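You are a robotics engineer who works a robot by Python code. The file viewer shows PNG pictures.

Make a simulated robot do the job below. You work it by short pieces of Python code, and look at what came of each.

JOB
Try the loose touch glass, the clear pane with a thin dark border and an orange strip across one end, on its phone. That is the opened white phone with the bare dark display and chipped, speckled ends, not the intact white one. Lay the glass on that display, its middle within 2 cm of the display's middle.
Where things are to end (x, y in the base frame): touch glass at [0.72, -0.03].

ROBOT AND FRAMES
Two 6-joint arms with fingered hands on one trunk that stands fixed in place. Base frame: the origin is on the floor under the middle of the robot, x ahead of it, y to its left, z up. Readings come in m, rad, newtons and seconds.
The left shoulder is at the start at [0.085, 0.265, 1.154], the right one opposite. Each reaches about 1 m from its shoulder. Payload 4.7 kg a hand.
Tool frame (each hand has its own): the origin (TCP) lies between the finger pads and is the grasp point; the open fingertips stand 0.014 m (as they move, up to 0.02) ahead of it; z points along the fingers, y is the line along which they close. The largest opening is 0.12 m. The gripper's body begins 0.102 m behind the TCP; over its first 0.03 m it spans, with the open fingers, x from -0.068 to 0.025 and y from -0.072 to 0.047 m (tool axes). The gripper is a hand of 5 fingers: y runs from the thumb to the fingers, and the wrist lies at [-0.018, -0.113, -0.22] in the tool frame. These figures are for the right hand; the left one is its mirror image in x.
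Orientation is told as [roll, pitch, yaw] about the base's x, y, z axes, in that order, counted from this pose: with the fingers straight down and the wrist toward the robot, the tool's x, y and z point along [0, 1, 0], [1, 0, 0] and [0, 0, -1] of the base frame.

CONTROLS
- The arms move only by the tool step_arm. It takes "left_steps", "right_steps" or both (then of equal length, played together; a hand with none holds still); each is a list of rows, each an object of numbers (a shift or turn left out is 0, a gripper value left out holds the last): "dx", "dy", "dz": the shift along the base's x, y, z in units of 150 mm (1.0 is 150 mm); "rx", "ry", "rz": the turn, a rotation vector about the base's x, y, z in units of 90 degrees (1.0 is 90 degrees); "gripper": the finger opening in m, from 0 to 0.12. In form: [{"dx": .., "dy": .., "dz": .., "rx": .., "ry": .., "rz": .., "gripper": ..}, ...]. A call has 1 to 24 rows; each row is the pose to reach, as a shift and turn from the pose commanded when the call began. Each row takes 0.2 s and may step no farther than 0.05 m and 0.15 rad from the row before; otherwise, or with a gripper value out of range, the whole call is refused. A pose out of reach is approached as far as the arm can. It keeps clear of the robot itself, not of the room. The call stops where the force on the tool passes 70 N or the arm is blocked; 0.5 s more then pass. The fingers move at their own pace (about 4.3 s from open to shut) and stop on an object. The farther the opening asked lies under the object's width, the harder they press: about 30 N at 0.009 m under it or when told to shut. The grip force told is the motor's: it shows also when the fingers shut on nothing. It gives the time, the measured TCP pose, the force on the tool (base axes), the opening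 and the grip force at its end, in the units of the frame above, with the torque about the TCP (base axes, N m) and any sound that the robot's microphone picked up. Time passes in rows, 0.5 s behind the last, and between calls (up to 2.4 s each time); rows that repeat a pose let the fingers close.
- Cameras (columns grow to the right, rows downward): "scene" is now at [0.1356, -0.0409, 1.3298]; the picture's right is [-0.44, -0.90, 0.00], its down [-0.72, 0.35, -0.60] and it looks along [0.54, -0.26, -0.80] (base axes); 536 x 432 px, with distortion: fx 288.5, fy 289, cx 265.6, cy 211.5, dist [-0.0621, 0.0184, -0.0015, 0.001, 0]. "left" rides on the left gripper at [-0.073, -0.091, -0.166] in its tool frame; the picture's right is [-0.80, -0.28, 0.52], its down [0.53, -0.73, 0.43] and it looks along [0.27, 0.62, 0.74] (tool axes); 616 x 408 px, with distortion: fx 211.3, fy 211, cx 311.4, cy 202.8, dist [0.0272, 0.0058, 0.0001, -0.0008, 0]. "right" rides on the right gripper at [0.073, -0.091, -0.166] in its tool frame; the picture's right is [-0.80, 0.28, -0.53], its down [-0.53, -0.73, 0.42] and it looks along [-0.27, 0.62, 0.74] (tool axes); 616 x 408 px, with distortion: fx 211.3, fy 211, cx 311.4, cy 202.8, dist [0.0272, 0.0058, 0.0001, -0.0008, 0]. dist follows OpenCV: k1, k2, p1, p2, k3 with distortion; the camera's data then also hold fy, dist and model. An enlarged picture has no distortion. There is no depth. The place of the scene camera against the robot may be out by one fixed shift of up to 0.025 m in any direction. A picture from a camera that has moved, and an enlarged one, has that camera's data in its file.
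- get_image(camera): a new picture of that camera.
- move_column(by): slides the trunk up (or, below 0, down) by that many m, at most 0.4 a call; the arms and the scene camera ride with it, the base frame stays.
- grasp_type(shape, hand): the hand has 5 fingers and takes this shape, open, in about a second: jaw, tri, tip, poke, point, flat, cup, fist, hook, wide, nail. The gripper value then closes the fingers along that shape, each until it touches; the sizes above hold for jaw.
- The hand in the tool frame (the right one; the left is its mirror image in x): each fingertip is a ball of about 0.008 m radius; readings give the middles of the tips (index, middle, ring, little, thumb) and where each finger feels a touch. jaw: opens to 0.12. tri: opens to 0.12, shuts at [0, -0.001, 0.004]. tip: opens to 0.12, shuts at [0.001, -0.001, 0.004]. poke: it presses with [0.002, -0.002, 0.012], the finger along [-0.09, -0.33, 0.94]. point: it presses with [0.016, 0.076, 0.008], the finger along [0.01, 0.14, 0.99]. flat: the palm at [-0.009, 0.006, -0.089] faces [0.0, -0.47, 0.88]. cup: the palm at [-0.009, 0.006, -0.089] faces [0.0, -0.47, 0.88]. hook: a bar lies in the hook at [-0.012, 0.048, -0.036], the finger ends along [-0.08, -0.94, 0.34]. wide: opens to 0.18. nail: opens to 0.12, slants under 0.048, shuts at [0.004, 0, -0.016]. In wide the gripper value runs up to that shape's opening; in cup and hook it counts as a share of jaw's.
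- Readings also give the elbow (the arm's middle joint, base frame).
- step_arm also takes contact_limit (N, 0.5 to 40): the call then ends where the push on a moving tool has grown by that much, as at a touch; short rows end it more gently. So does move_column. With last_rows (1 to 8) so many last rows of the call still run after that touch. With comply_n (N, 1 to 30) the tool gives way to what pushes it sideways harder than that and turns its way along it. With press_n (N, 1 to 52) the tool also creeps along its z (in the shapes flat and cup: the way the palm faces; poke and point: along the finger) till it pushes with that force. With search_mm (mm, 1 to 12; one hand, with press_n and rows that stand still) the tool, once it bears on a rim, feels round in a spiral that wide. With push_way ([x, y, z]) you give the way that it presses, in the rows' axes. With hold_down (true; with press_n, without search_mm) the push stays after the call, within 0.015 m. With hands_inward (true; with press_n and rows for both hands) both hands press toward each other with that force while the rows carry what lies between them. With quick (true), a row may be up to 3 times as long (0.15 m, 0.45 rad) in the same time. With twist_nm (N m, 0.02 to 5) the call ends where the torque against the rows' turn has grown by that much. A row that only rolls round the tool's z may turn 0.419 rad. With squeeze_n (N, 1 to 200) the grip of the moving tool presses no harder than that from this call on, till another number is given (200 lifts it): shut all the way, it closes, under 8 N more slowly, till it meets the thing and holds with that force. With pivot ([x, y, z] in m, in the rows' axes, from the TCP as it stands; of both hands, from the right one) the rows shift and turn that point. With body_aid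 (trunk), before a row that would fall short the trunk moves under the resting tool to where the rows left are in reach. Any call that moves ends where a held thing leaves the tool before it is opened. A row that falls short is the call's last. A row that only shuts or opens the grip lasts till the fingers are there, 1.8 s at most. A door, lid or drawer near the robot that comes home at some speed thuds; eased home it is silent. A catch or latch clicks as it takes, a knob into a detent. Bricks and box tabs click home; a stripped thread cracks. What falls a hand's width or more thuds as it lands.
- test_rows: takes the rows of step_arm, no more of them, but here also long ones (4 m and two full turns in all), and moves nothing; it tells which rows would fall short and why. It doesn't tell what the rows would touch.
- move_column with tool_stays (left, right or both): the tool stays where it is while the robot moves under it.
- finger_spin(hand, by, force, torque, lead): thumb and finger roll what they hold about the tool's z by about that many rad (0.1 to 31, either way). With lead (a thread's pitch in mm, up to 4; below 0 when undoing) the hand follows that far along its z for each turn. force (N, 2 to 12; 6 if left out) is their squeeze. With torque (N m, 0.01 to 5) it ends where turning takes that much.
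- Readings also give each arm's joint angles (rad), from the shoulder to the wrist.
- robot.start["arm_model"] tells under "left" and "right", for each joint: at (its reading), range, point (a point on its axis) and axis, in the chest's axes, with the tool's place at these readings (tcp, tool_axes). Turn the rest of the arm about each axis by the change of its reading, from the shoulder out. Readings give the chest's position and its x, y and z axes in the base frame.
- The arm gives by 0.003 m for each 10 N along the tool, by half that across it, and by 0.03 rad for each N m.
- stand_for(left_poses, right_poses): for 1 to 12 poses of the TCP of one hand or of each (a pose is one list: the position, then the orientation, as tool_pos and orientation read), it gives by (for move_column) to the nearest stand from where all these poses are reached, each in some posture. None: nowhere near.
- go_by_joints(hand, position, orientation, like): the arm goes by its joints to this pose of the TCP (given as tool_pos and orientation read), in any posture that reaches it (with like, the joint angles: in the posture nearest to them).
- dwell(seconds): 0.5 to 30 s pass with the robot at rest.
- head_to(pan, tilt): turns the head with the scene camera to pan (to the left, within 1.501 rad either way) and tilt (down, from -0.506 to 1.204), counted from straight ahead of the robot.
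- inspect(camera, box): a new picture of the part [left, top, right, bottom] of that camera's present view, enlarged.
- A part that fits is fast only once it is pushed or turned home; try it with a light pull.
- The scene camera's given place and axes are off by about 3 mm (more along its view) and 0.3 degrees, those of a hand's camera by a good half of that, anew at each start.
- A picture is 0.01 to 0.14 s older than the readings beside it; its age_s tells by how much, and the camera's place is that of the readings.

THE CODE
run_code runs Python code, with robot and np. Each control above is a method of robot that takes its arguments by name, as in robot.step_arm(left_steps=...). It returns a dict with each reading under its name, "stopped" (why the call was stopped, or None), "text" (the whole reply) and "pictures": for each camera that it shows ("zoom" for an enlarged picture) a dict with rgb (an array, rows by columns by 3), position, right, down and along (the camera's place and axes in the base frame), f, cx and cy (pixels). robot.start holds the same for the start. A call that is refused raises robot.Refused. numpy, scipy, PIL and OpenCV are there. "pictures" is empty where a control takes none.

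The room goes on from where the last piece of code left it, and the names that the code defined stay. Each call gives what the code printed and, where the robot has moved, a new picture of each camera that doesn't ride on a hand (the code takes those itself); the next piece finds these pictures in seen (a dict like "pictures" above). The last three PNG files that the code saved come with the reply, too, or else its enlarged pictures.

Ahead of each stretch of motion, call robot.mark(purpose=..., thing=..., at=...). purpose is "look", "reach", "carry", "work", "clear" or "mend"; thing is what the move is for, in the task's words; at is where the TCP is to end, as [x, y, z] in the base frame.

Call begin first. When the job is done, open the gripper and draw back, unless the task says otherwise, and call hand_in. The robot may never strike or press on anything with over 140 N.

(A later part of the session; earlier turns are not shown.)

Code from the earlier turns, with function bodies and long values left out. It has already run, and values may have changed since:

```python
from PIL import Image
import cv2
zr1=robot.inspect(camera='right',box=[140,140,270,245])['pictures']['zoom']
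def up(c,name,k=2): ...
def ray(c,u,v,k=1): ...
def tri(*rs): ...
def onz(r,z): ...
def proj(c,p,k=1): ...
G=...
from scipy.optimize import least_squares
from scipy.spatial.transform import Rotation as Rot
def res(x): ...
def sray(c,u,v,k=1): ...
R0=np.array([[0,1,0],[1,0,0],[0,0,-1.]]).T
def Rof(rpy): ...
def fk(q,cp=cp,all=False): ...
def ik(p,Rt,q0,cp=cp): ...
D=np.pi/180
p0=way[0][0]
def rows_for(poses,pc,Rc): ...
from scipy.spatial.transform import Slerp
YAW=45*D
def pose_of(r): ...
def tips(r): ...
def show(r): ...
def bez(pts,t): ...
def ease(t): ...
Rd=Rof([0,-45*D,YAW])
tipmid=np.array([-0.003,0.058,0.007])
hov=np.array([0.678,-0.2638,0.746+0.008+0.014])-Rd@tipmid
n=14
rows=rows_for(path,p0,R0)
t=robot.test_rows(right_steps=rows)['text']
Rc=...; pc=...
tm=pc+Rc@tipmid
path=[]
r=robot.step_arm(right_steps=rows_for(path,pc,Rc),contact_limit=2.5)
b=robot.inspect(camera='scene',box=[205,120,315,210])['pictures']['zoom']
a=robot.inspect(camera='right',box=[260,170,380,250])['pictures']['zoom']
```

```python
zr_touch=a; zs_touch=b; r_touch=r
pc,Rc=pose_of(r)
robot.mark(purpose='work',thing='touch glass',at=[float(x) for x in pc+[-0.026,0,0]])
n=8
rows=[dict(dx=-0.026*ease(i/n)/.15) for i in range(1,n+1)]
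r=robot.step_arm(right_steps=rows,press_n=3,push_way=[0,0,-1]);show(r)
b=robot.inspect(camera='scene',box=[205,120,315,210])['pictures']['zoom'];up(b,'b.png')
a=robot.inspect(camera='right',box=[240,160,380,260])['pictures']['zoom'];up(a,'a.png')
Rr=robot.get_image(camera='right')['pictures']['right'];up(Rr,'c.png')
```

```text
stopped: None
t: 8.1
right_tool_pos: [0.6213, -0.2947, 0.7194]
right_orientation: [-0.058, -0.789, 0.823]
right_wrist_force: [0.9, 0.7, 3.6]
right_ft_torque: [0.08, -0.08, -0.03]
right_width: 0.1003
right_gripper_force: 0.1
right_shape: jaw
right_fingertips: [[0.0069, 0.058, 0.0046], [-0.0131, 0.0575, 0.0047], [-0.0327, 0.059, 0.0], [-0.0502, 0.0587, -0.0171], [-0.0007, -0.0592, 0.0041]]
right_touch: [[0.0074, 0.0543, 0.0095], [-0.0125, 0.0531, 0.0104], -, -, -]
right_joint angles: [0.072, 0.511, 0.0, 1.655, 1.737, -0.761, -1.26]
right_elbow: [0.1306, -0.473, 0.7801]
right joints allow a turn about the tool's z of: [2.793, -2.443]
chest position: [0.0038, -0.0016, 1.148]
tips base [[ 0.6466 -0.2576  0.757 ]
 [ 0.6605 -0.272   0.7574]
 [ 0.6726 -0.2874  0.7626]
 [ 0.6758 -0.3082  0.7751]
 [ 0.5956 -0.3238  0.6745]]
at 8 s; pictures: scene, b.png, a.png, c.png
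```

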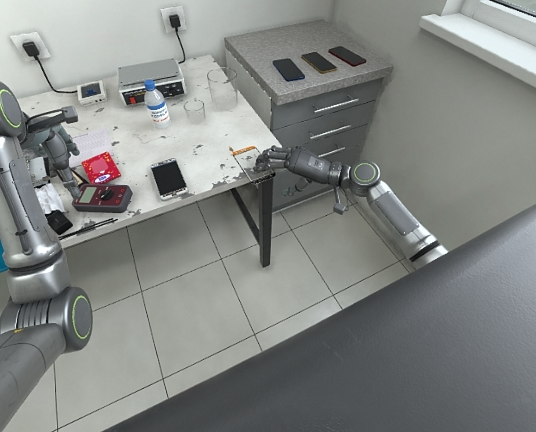

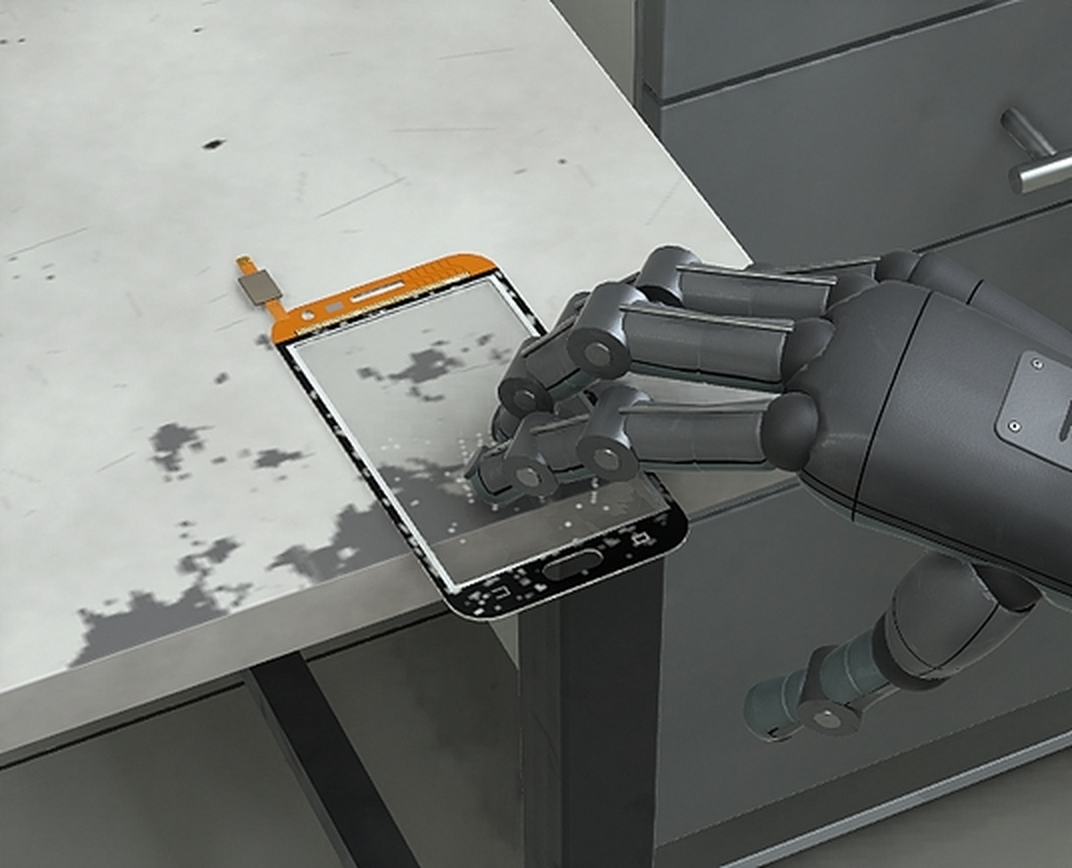

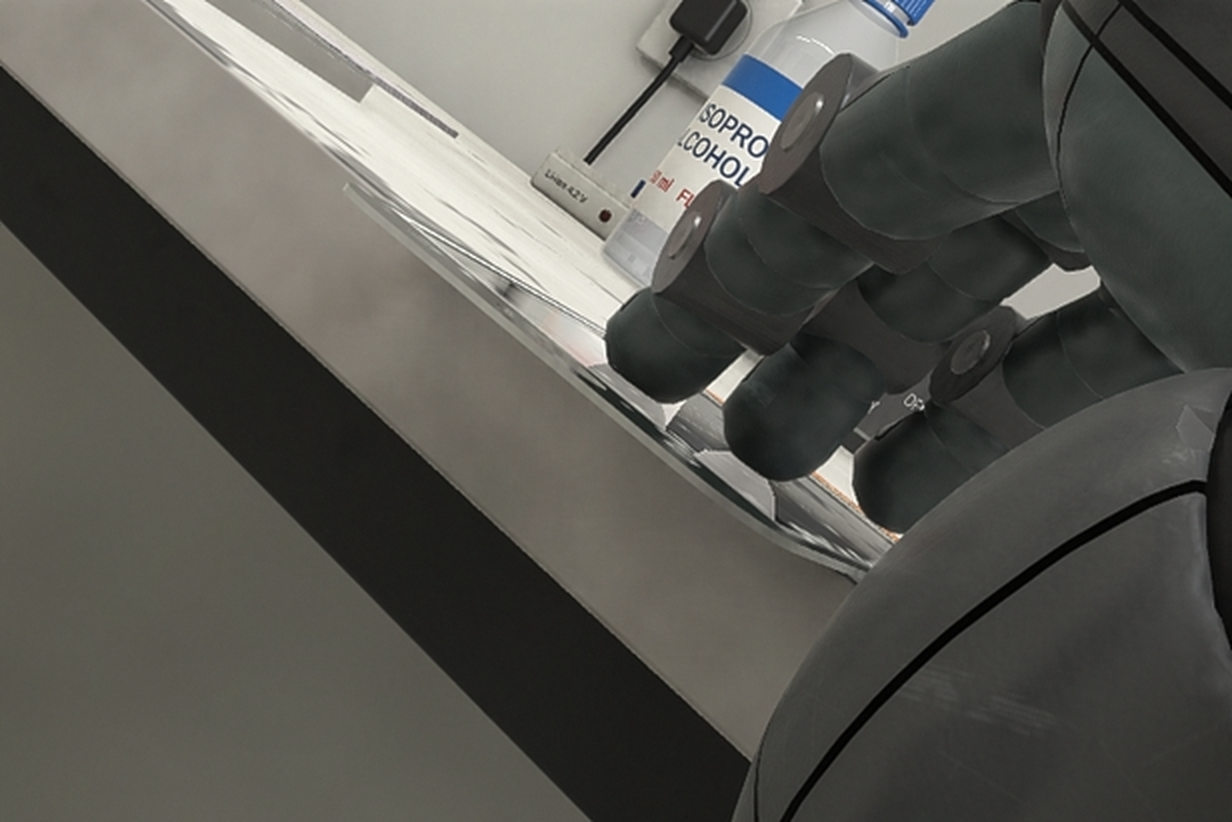

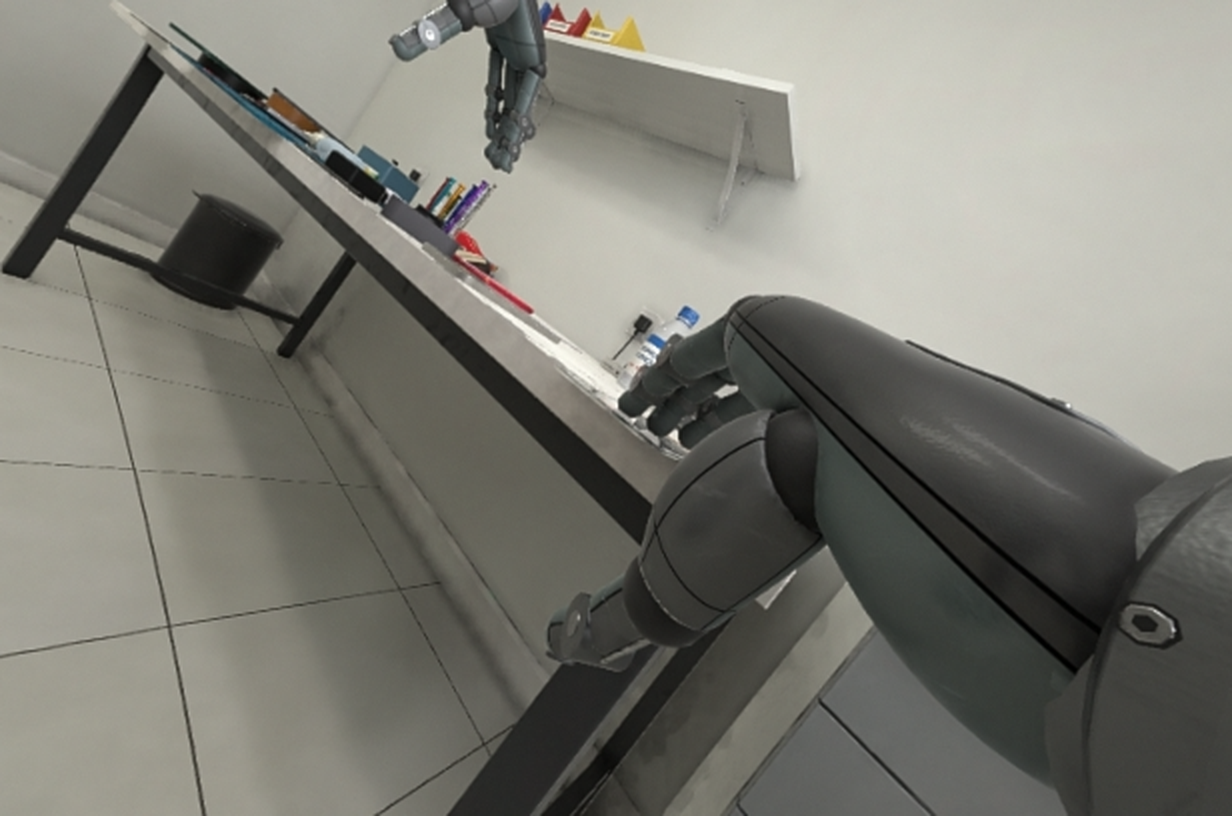

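```python
def onx(r_,x):
    o,d=r_; return o+d*(x-o[0])/d[0]
for uv in ((150,0),(300,125),(400,205)): print('top edge',onx(ray(a,*uv,2),0.638))
for uv in ((0,62),(400,433),(748,760)): print('low edge',onx(ray(a,*uv,2),0.638))
for uv in ((20,0),(165,122),(795,648)): print('top edge',onx(ray(zr_touch,*uv,2),0.638))
for uv in ((0,275),(560,820)): print('low edge',onx(ray(zr_touch,*uv,2),0.638))
for z in (0.746,0.749):
    print(z,[onz(ray(zr1,*G[n][0],2),z) for n in ('corner','edgeL','nearmid','home')])
for n,uv in dict(inFL=(289,347),inFR=(497,275),inNL=(455,592),home=(573,565),nearmid=(585,587),orL=(273,342),orR=(500,267),spot=(212,144),edge=(0,692),edge2=(410,553)).items():
    print(n,onz(sray(b,*uv,2),0.746))
for uv in ((520,330),(516,337),(680,462),(675,469)): print('glass end',onx(ray(a,*uv,2),0.603))
print(a['position'],b['position'])
for p in tips(r): print(proj(a,p,2))
```

```text
top edge [ 0.638  -0.1494  0.7498]
top edge [ 0.638  -0.1909  0.7498]
top edge [ 0.638  -0.215   0.7502]
low edge [ 0.638  -0.129   0.7254]
low edge [ 0.638  -0.2384  0.7259]
low edge [ 0.638  -0.3059  0.7259]
top edge [ 0.638  -0.1998  0.7501]
top edge [ 0.638  -0.226   0.7501]
top edge [ 0.638  -0.3129  0.7505]
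low edge [ 0.638  -0.2203  0.7267]
low edge [ 0.638  -0.3058  0.7263]
0.746 [array([ 0.6385, -0.3708,  0.746 ]), array([ 0.6379, -0.1615,  0.746 ]), array([ 0.6287, -0.265 ,  0.746 ]), array([ 0.6374, -0.2635,  0.746 ])]
0.749 [array([ 0.6373, -0.3707,  0.749 ]), array([ 0.6367, -0.1627,  0.749 ]), array([ 0.6276, -0.2656,  0.749 ]), array([ 0.6363, -0.2641,  0.749 ])]
inFL [ 0.7309 -0.2248  0.746 ]
inFR [ 0.7336 -0.2954  0.746 ]
inNL [ 0.6174 -0.2295  0.746 ]
home [ 0.6126 -0.2641  0.746 ]
nearmid [ 0.6034 -0.2635  0.746 ]
orL [ 0.7351 -0.2212  0.746 ]
orR [ 0.7366 -0.2977  0.746 ]
spot [ 0.8306 -0.2379  0.746 ]
edge [ 0.6369 -0.1019  0.746 ]
edge2 [ 0.6367 -0.224   0.746 ]
glass end [ 0.603  -0.2663  0.7515]
glass end [ 0.603  -0.2664  0.7506]
glass end [ 0.603  -0.2918  0.7518]
glass end [ 0.603  -0.2919  0.7509]
[ 0.4403 -0.3698  0.7699] [ 0.1348 -0.0402  1.3299]
[657.235 345.511]
[771.3376 425.5052]
[902.9396 477.1444]
[1082.2319  498.3542]
[ 390.1023 1290.9871]
at 8 s; pictures: none, as the robot has not moved
```

```python
pc,Rc=pose_of(r)
Rg=Rof([0,-90*D,47*D])
thumb_xy=np.array([0.6195,-0.276])
off=Rg@np.array([0,0,0.004])
pg=np.r_[thumb_xy-off[:2],0.7512]
sl=Slerp([0,1],Rot.from_matrix([Rc,Rg]))
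f0=pc+Rc@np.array([-0.003,0.058,0.005]); f1=pg+Rg@np.array([-0.003,0.028,0.005])
n=14;path=[]
for i in range(1,n+1):
    u=i/n;t=ease(u)
    g=0.10-0.06*np.clip((i-2)/(n-3),0,1)
    Rt=sl(t).as_matrix()
    f=f0+(f1-f0)*np.array([ease(max(0,(u-.1)/.9))]*2+[1-(1-u)**3])
    p=f-Rt@np.array([-0.003,g/2+0.008,0.005])
    path.append((p,Rt,g));print(p,f,p+Rt@np.array([0,-g/2-0.01,0.005]))
rows=rows_for(path,pc,Rc)
t=robot.test_rows(right_steps=rows)['text'];print(t)
if t.startswith('every'):
    robot.mark(purpose='reach',thing='touch glass',at=[float(x) for x in pg])
    r=robot.step_arm(right_steps=rows);show(r)
    b=robot.inspect(camera='scene',box=[205,120,315,210])['pictures']['zoom'];up(b,'b.png')
    a=robot.inspect(camera='right',box=[230,190,380,310])['pictures']['zoom'];up(a,'a.png')
```

```text
[ 0.6216 -0.2944  0.7233] [ 0.6538 -0.2645  0.7616] [ 0.5959 -0.3226  0.6768]
[ 0.6223 -0.2936  0.7257] [ 0.6536 -0.2646  0.7653] [ 0.5976 -0.3208  0.678 ]
[ 0.6237 -0.2914  0.7289] [ 0.6524 -0.265   0.7685] [ 0.6018 -0.3156  0.6816]
[ 0.6245 -0.2893  0.7315] [ 0.6504 -0.2659  0.7712] [ 0.6058 -0.3101  0.6843]
[ 0.6248 -0.2872  0.7335] [ 0.6476 -0.267   0.7733] [ 0.6094 -0.3044  0.6868]
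[ 0.6246 -0.2853  0.7354] [ 0.6443 -0.2684  0.7751] [ 0.6127 -0.2988  0.6895]
[ 0.624  -0.2836  0.7373] [ 0.6407 -0.2698  0.7764] [ 0.6154 -0.2934  0.6925]
[ 0.6231 -0.2821  0.7393] [ 0.637  -0.2713  0.7775] [ 0.6176 -0.2885  0.6962]
[ 0.6219 -0.2808  0.7414] [ 0.6333 -0.2729  0.7782] [ 0.6191 -0.2842  0.7004]
[ 0.6206 -0.2799  0.7437] [ 0.6299 -0.2743  0.7787] [ 0.6201 -0.2808  0.7052]
[ 0.6192 -0.2793  0.7461] [ 0.6269 -0.2755  0.779 ] [ 0.6205 -0.2782  0.7104]
[ 0.618  -0.279   0.7486] [ 0.6245 -0.2764  0.7791] [ 0.6205 -0.2765  0.7157]
[ 0.6171 -0.2789  0.7512] [ 0.6229 -0.2771  0.7792] [ 0.6203 -0.2755  0.7212]
[ 0.6168 -0.2789  0.7512] [ 0.6224 -0.2773  0.7792] [ 0.6202 -0.2753  0.7212]
every row is in reach
right fingertips at the last pose, as now bent (base frame): [[0.615, -0.27, 0.809], [0.629, -0.284, 0.809], [0.641, -0.301, 0.81], [0.641, -0.325, 0.809], [0.619, -0.276, 0.692]]
stopped: None
t: 11.4
right_tool_pos: [0.6169, -0.2798, 0.7512]
right_orientation: [-0.786, -1.565, 1.603]
right_wrist_force: [0.6, -0.4, 0.5]
right_ft_torque: [-0.04, -0.04, 0.0]
right_width: 0.0387
right_gripper_force: 0.0
right_shape: jaw
right_fingertips: [[0.0072, 0.0263, 0.0046], [-0.0131, 0.0282, 0.0041], [-0.0322, 0.0296, -0.0007], [-0.0513, 0.0309, -0.0155], [-0.0001, -0.0244, 0.003]]
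right_joint angles: [0.159, 0.344, 0.0, 1.124, 2.761, -1.265, -2.204]
right_elbow: [0.1718, -0.4089, 0.7569]
right joints allow a turn about the tool's z of: [1.222, -1.222]
chest position: [0.0041, -0.0014, 1.148]
tips base [[ 0.6148 -0.2714  0.7775]
 [ 0.6293 -0.2856  0.7794]
 [ 0.6399 -0.3022  0.7809]
 [ 0.6437 -0.326   0.7824]
 [ 0.619  -0.2778  0.7268]]
at 11 s; pictures: scene, b.png, a.png
```

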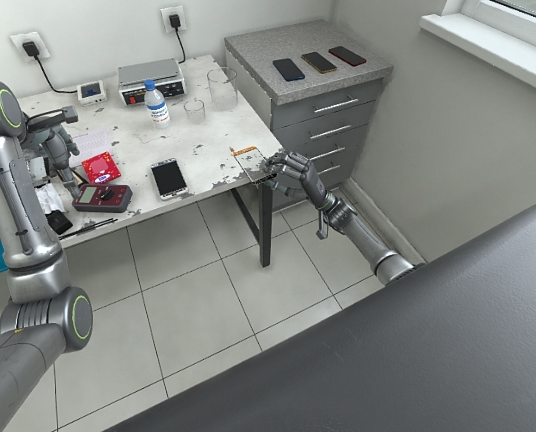

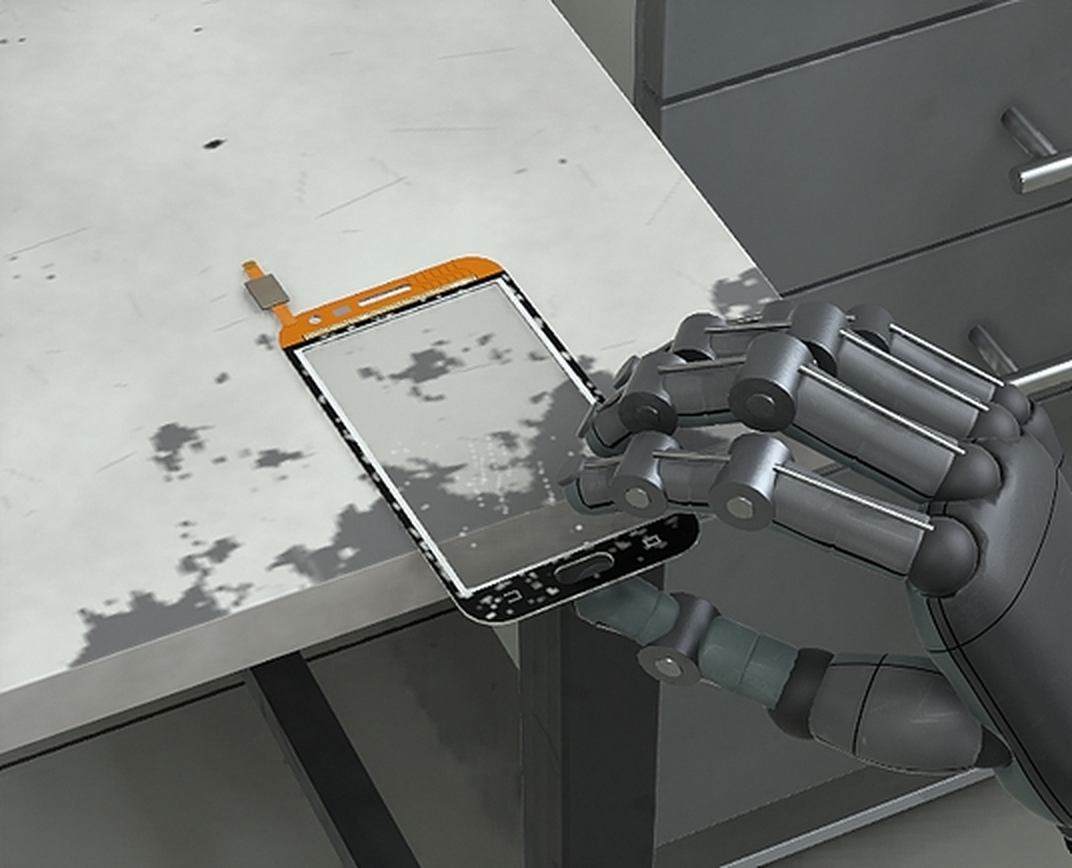

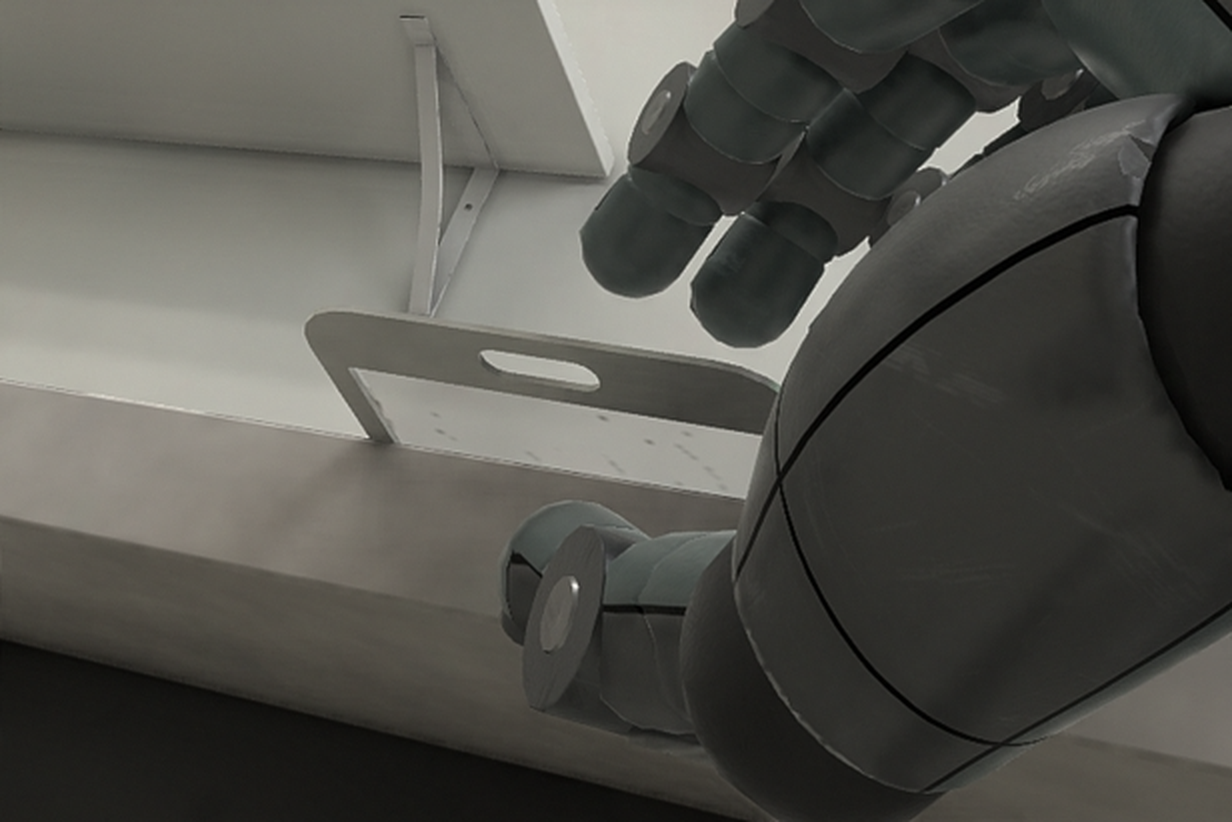

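```python
pc,Rc=pg.copy(),Rg.copy()
for n,uv in dict(inFL=(297,350),inFR=(503,277),inNL=(467,596),home=(584,568),nearmid=(596,590),orL=(281,347),orR=(506,270)).items():
    print(n,onz(sray(b,*uv,2),0.746))
for n,uv in dict(home=(540,370),edge=(0,381),edge2=(740,497),inNL=(352,368),nearmid=(520,332)).items():
    print(n,onz(ray(a,*uv,2),0.7495))
print(tri(ray(a,540,370,2),sray(b,584,568,2)))
for p in tips(r): print(proj(a,p,2))
```

```text
inFL [ 0.7287 -0.2262  0.746 ]
inFR [ 0.732  -0.2964  0.746 ]
inNL [ 0.6147 -0.2317  0.746 ]
home [ 0.6103 -0.2662  0.746 ]
nearmid [ 0.6012 -0.2656  0.746 ]
orL [ 0.732  -0.2223  0.746 ]
orR [ 0.7346 -0.2986  0.746 ]
home [ 0.6077 -0.2676  0.7495]
edge [ 0.6383 -0.1519  0.7495]
edge2 [ 0.6354 -0.2902  0.7495]
inNL [ 0.6148 -0.2352  0.7495]
nearmid [ 0.5987 -0.2676  0.7495]
(array([ 0.6082, -0.2662,  0.7493]), [0.0013, 0.0013])
[639.7188 238.3051]
[752.885  294.4247]
[870.7565 338.2252]
[1031.9148  363.2142]
[577.6574 581.3576]
at 11 s; pictures: none, as the robot has not moved
```

```python
r=robot.step_arm(right_steps=[dict(gripper=0.0),dict(gripper=0.0)],squeeze_n=10);show(r)
b=robot.inspect(camera='scene',box=[205,120,315,210])['pictures']['zoom'];up(b,'b.png')
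a=robot.inspect(camera='right',box=[230,190,380,310])['pictures']['zoom'];up(a,'a.png')
```

```text
stopped: None
t: 13.8
right_tool_pos: [0.617, -0.2803, 0.7516]
right_orientation: [-1.075, -1.564, 1.891]
right_wrist_force: [0.3, 0.0, 2.0]
right_mean force: [-0.05, 0.07, 0.75]
right_ft_torque: [-0.09, -0.08, -0.01]
right_width: 0.0002
right_gripper_force: 10.2
right_shape: jaw
right_fingertips: [[0.0065, 0.0063, 0.0037], [-0.0129, 0.0058, 0.005], [-0.0334, 0.0066, 0.0011], [-0.0504, 0.0036, -0.0141], [-0.0003, -0.0079, 0.0036]]
right_touch: [[0.007, 0.0005, 0.0046], [-0.0125, -0.001, 0.005], [-0.032, -0.0004, 0.0002], [-0.0513, -0.0018, -0.0143], [-0.0002, -0.0012, 0.0029]]
right_joint angles: [0.159, 0.346, 0.0, 1.124, 2.761, -1.265, -2.206]
right_elbow: [0.1718, -0.4089, 0.7569]
right joints allow a turn about the tool's z of: [1.222, -1.222]
chest position: [0.0039, -0.0013, 1.148]
tips base [[ 0.6148 -0.2731  0.7578]
 [ 0.6298 -0.2855  0.7575]
 [ 0.6421 -0.3023  0.7584]
 [ 0.644  -0.3251  0.7555]
 [ 0.6197 -0.2779  0.7437]]
at 14 s; pictures: scene, b.png, a.png
```

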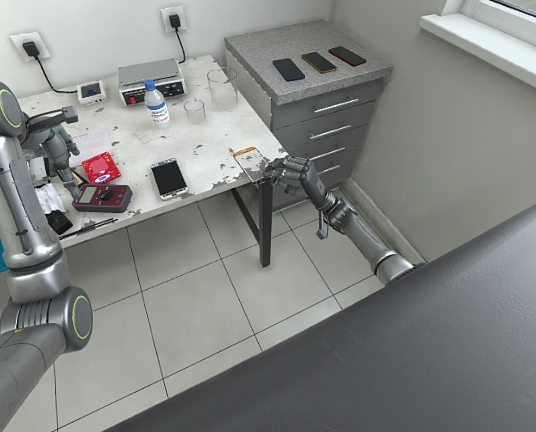

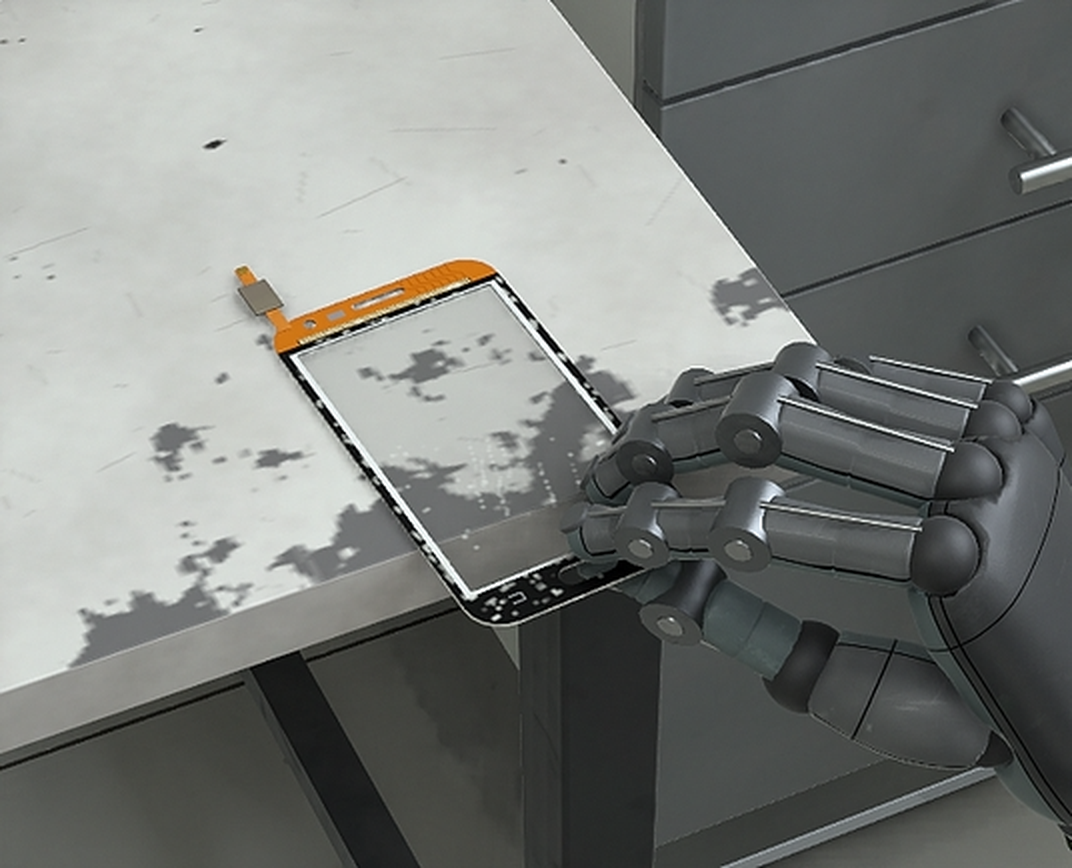

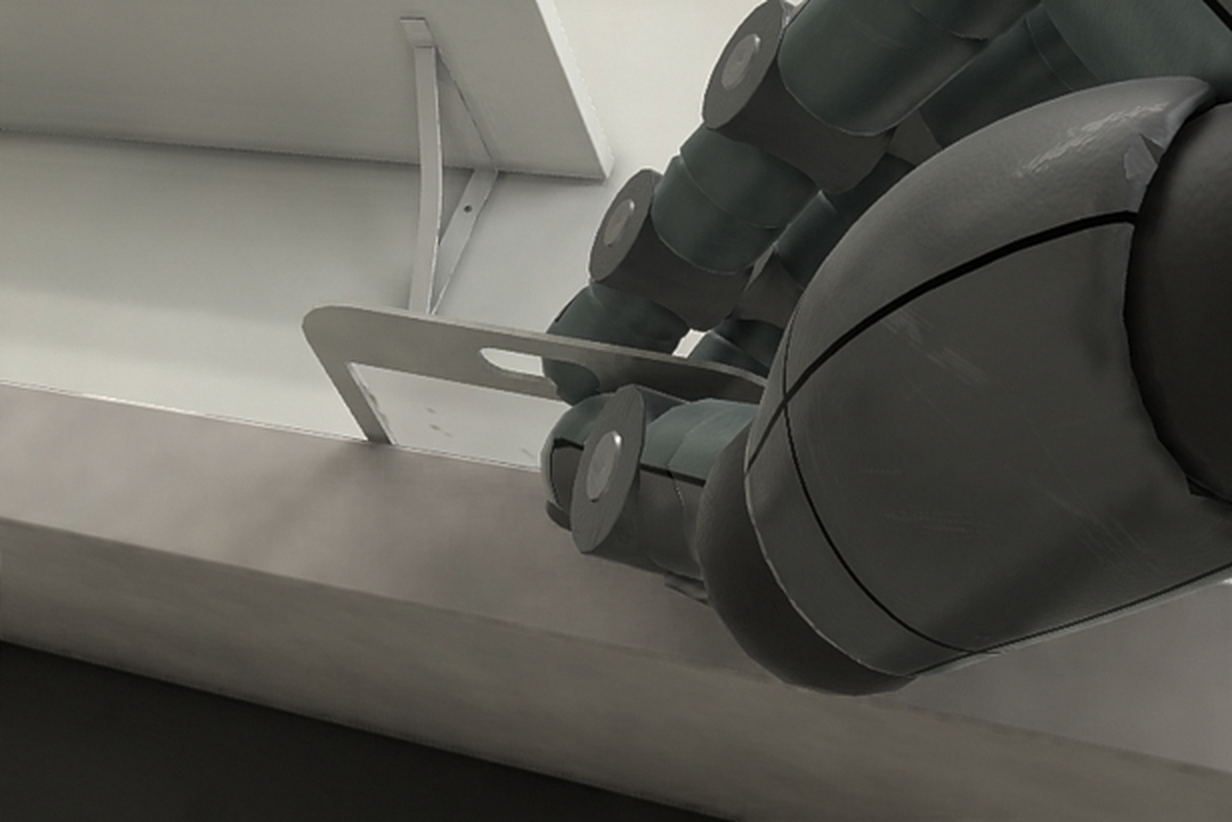

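```python
robot.mark(purpose='carry',thing='touch glass',at=[0.622,-0.044,0.759])
n=6
path=[(pc+[0,0.004*(i/n)**2,0.035*ease(i/n)],Rc) for i in range(1,n+1)]
r=robot.step_arm(right_steps=rows_for(path,pc,Rc));show(r)
pc=path[-1][0]
b=robot.inspect(camera='scene',box=[205,120,315,210])['pictures']['zoom'];up(b,'b.png')
a=robot.inspect(camera='right',box=[230,190,380,310])['pictures']['zoom'];up(a,'a.png')
c=robot.inspect(camera='left',box=[440,0,616,200])['pictures']['zoom'];up(c,'c.png')
```

```text
stopped: None
t: 15.4
right_tool_pos: [0.6158, -0.2762, 0.786]
right_orientation: [-0.433, -1.565, 1.254]
right_wrist_force: [-0.1, 0.2, -0.4]
right_ft_torque: [0.0, 0.03, 0.03]
right_width: 0.0002
right_gripper_force: 9.9
right_shape: jaw
right_fingertips: [[0.0076, 0.0073, 0.0054], [-0.0137, 0.0051, 0.0049], [-0.0321, 0.0038, 0.0003], [-0.0496, 0.0062, -0.0145], [-0.0003, -0.0079, 0.0036]]
right_touch: [[0.0073, 0.0008, 0.0041], [-0.0132, -0.0024, 0.0028], [-0.0314, -0.0031, -0.0009], -, [-0.0011, -0.0016, 0.0042]]
right_joint angles: [0.129, 0.361, 0.0, 1.272, 2.758, -1.154, -2.15]
right_elbow: [0.1596, -0.4145, 0.7561]
right joints allow a turn about the tool's z of: [1.047, -1.396]
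chest position: [0.0041, -0.0015, 1.148]
tips base [[ 0.6139 -0.267   0.7933]
 [ 0.6292 -0.2819  0.7911]
 [ 0.6395 -0.2978  0.7899]
 [ 0.6422 -0.3206  0.7924]
 [ 0.6185 -0.2738  0.7781]]
at 15 s; pictures: scene, b.png, a.png, c.png
```

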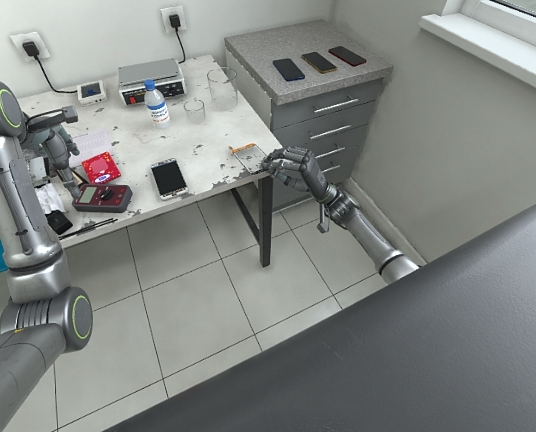

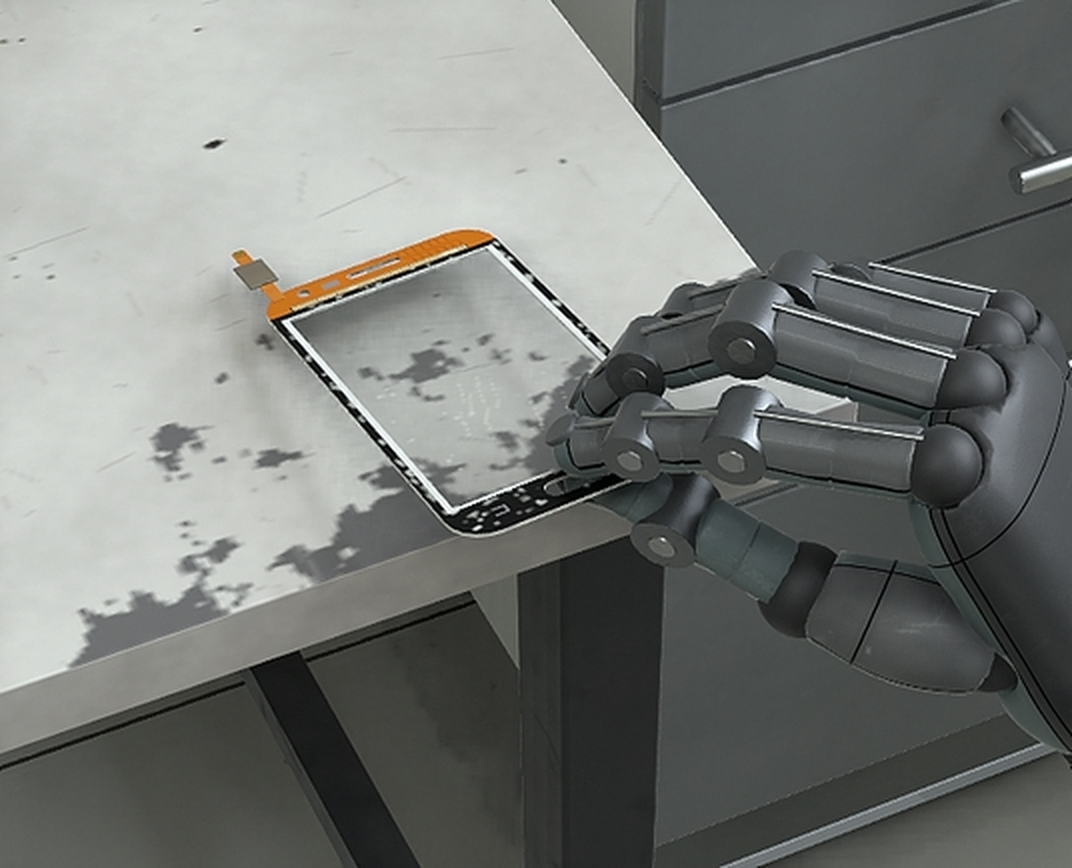

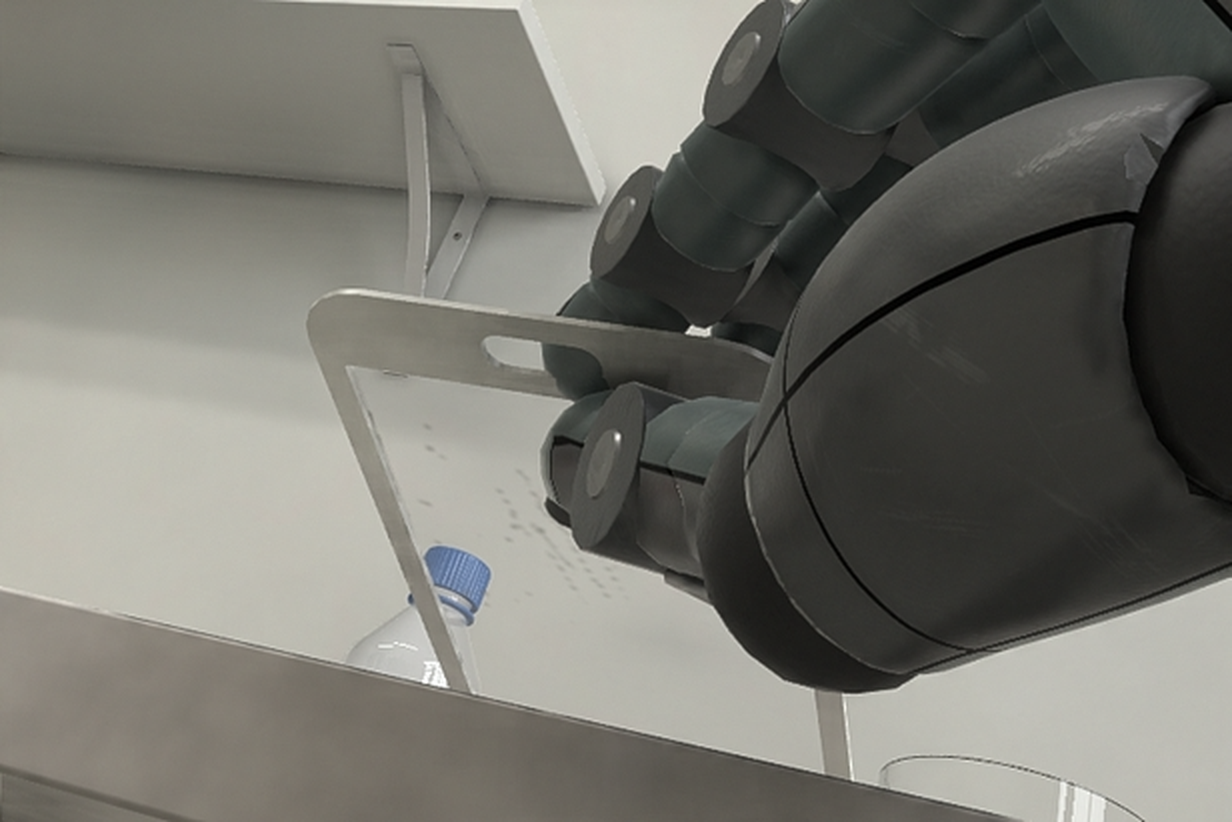

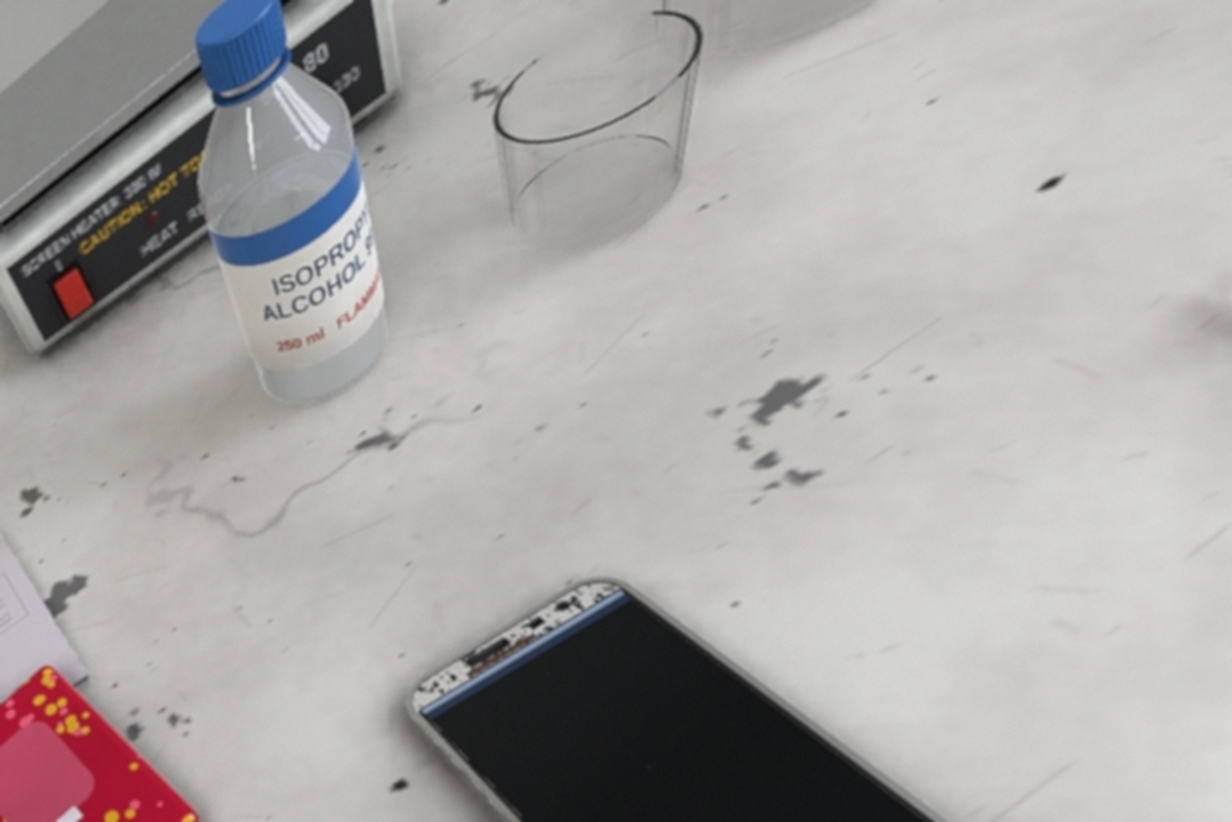

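```python
GM=dict(inFL=(0.0558,0.0347,0),inFR=(0.0558,-0.0347,0),inNL=(-0.0578,0.0347,0),inNR=(-0.0578,-0.0347,0),home=(-0.0646,0,0),chip=(0.0836,0.0322,0.0005),tabtip=(0.0982,0.0322,0),orL=(0.0584,0.038,0),orR=(0.0584,-0.038,0),
 homeU=(-0.0646,0,-0.0005),inNLU=(-0.0565,0.0325,-0.001))
HO=np.array([-0.0015,-0.001,0.004])
def hs(c,u,v,k=2):
    o,d=sray(c,u,v,k); return o+HO,d
def fitglass(obs,x0):
    def f(x):
        Rm=Rot.from_euler('xyz',x[3:]).as_matrix()
        return np.concatenate([np.cross(x[:3]+Rm@np.array(GM[n])-o,d) for n,(o,d) in obs])
    s_=least_squares(f,x0);return s_.x,np.abs(s_.fun).max()
obs=[(n,hs(b,*uv)) for n,uv in dict(inFL=(283,322),inFR=(492,246),inNL=(451,516),chip=(255,274),tabtip=(238,252),orL=(268,319),orR=(495,240)).items()]
print(fitglass(obs,[0.67,-0.26,0.78,0,0,0]))
obs+=[('homeU',ray(a,540,357,2)),('inNLU',ray(a,346,365,2))]
x,e=fitglass(obs,[0.67,-0.26,0.78,0,0,0]);print(x[:3],x[3:]/D,e)
Rm=Rot.from_euler('xyz',x[3:]).as_matrix()
img=cv2.resize(a['rgb'],None,fx=2,fy=2)
for yy in (0.038,-0.038):
    for xx in np.linspace(-0.06,0.06,13):
        u=proj(a,x[:3]+Rm@[xx,yy,-0.001],2);cv2.circle(img,(int(u[0]),int(u[1])),3,(255,0,0),-1)
Image.fromarray(img).save('a.png')
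print([x[:3]+Rm@np.array(GM[k]) for k in ('tabtip','inFR','home')])
```

```text
(array([ 0.6715, -0.2607,  0.7747, -0.0034,  0.1651,  0.0491]), np.float64(0.000442913902676062))
[ 0.6725 -0.2613  0.7741] [-0.0737  9.6005  3.0247] 0.0005302525601100228
[array([ 0.7674, -0.224 ,  0.7576]), array([ 0.7292, -0.293 ,  0.7648]), array([ 0.6088, -0.2646,  0.7848])]
at 15 s; pictures: a.png
```

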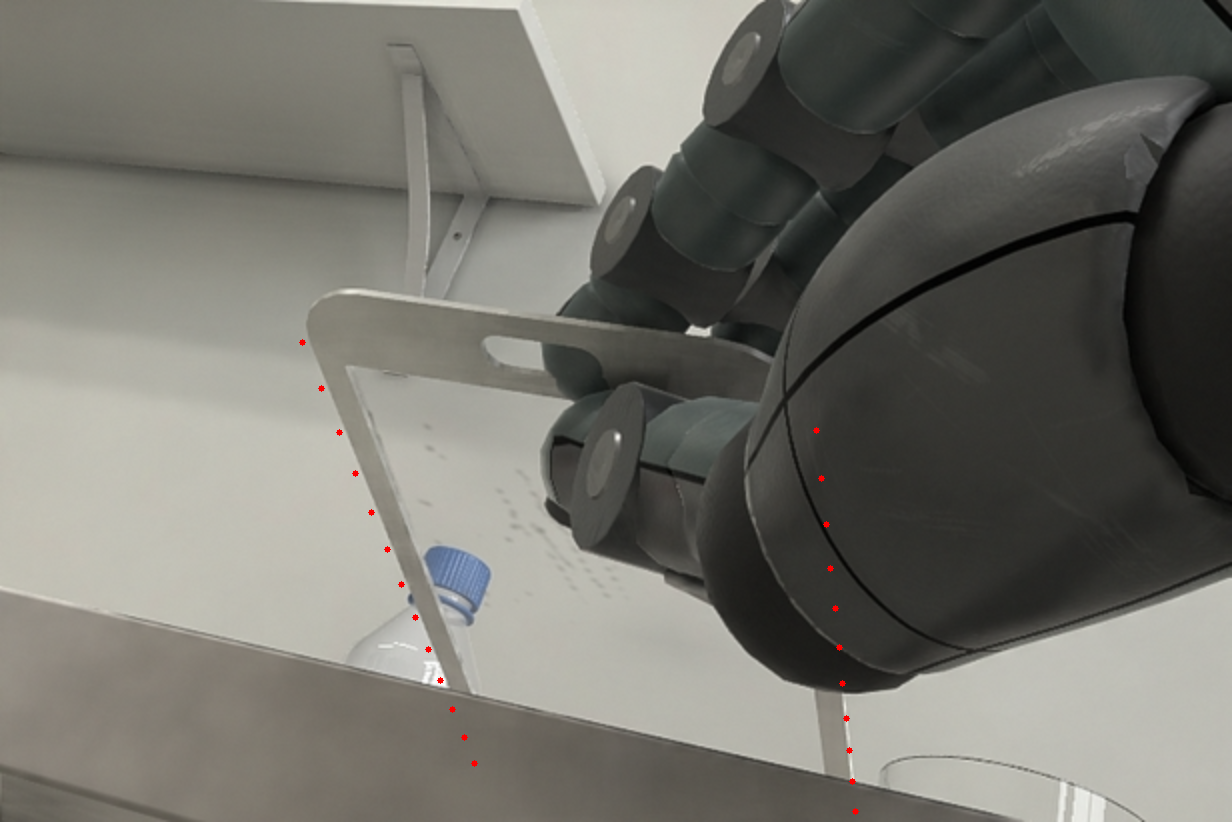

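```python
pm,Rmeas=pose_of(r)
g_in=Rmeas.T@(x[:3]-pm); Rg_in=Rmeas.T@Rm
Rp=Rot.from_euler('xyz',[0,1.5*D,0]).as_matrix()@Rg_in.T
th=np.array([-0.0003,-0.0079,0.0036])
pp=np.array([0.624-(Rp@th)[0],-0.030-(Rp@g_in)[1],0.757-(Rp@g_in)[2]])
print('place',pp,'glass',pp+Rp@g_in)
hov=pp+[0,0,0.014]
sl=Slerp([0,1],Rot.from_matrix([Rc,Rp]))
n=14;path=[]
for i in range(1,n+1):
    t=ease(i/n)
    p=bez([pc,pc+[0,0.05,0.015],hov+[0,-0.03,0.025],hov],t);Rt=sl(min(1,t*1.3)).as_matrix()
    path.append((p,Rt));print(p,p+Rt@(g_in+Rg_in@np.array(GM['tabtip'])))
rows=rows_for(path,pc,Rc)
t=robot.test_rows(right_steps=rows+rows_for([(pp,Rp),(pp+[-0.055,0.01,-0.01],Rp)],pc,Rc))['text'];print(t)
if t.startswith('every'):
    robot.mark(purpose='carry',thing='touch glass',at=[float(v) for v in pp])
    r=robot.step_arm(right_steps=rows);show(r)
    pc,Rc=hov.copy(),Rp.copy()
    b=robot.inspect(camera='scene',box=[120,135,230,225])['pictures']['zoom'];up(b,'b.png')
    a=robot.inspect(camera='right',box=[230,190,380,310])['pictures']['zoom'];up(a,'a.png')
    c=robot.inspect(camera='left',box=[405,130,616,300])['pictures']['zoom'];up(c,'c.png')
```

```text
place [ 0.6201 -0.0419  0.7607] glass [ 0.6786 -0.03    0.757 ]
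[ 0.6168 -0.2727  0.7868] [ 0.7686 -0.2206  0.7594]
[ 0.6168 -0.2657  0.7885] [ 0.769  -0.214   0.7623]
[ 0.6169 -0.2533  0.7908] [ 0.7696 -0.2023  0.7663]
[ 0.6171 -0.2348  0.7931] [ 0.7704 -0.1846  0.7708]
[ 0.6175 -0.2105  0.7949] [ 0.7715 -0.1613  0.7752]
[ 0.6179 -0.1818  0.7958] [ 0.7726 -0.1337  0.7789]
[ 0.6185 -0.1509  0.7955] [ 0.7738 -0.1039  0.7816]
[ 0.619  -0.1207  0.7937] [ 0.7749 -0.0749  0.7828]
[ 0.6194 -0.0939  0.7908] [ 0.7758 -0.0492  0.7828]
[ 0.6198 -0.0725  0.7869] [ 0.7764 -0.0284  0.7806]
[ 0.62   -0.0573  0.7826] [ 0.7766 -0.0132  0.7763]
[ 0.6201 -0.048   0.7787] [ 0.7767 -0.0039  0.7724]
[ 0.6201 -0.0433  0.7758] [0.7768 0.0008 0.7695]
[ 0.6201 -0.0419  0.7747] [0.7768 0.0022 0.7684]
every row is in reach
right fingertips at the last pose, as now bent (base frame): [[0.563, -0.023, 0.757], [0.576, -0.038, 0.757], [0.587, -0.056, 0.758], [0.588, -0.078, 0.759], [0.568, -0.03, 0.742]]
stopped: None
t: 19.3
right_tool_pos: [0.6202, -0.0421, 0.7753]
right_orientation: [-2.305, -1.43, 3.072]
right_wrist_force: [0.3, 0.5, -0.9]
right_ft_torque: [0.0, 0.04, 0.02]
right_width: 0.0002
right_gripper_force: 10.0
right_shape: jaw
right_fingertips: [[0.0076, 0.0073, 0.0054], [-0.0137, 0.0051, 0.0049], [-0.0321, 0.0038, 0.0003], [-0.0496, 0.0062, -0.0145], [-0.0003, -0.0079, 0.0036]]
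right_touch: [[0.0077, 0.0014, 0.0044], [-0.0132, -0.0018, 0.0033], [-0.033, -0.0027, -0.0011], -, [-0.0011, -0.0008, 0.0043]]
right_joint angles: [0.171, -0.068, 0.0, 1.234, 2.47, -1.161, -2.423]
right_elbow: [0.1729, -0.2331, 0.7311]
right joints allow a turn about the tool's z of: [0.349, -1.396]
chest position: [0.0045, 0.0005, 1.1475]
tips base [[ 0.6178 -0.0328  0.7822]
 [ 0.6324 -0.0485  0.7822]
 [ 0.6419 -0.065   0.7824]
 [ 0.643  -0.0878  0.7852]
 [ 0.6241 -0.0399  0.7678]]
at 19 s; pictures: scene, b.png, a.png, c.png
```

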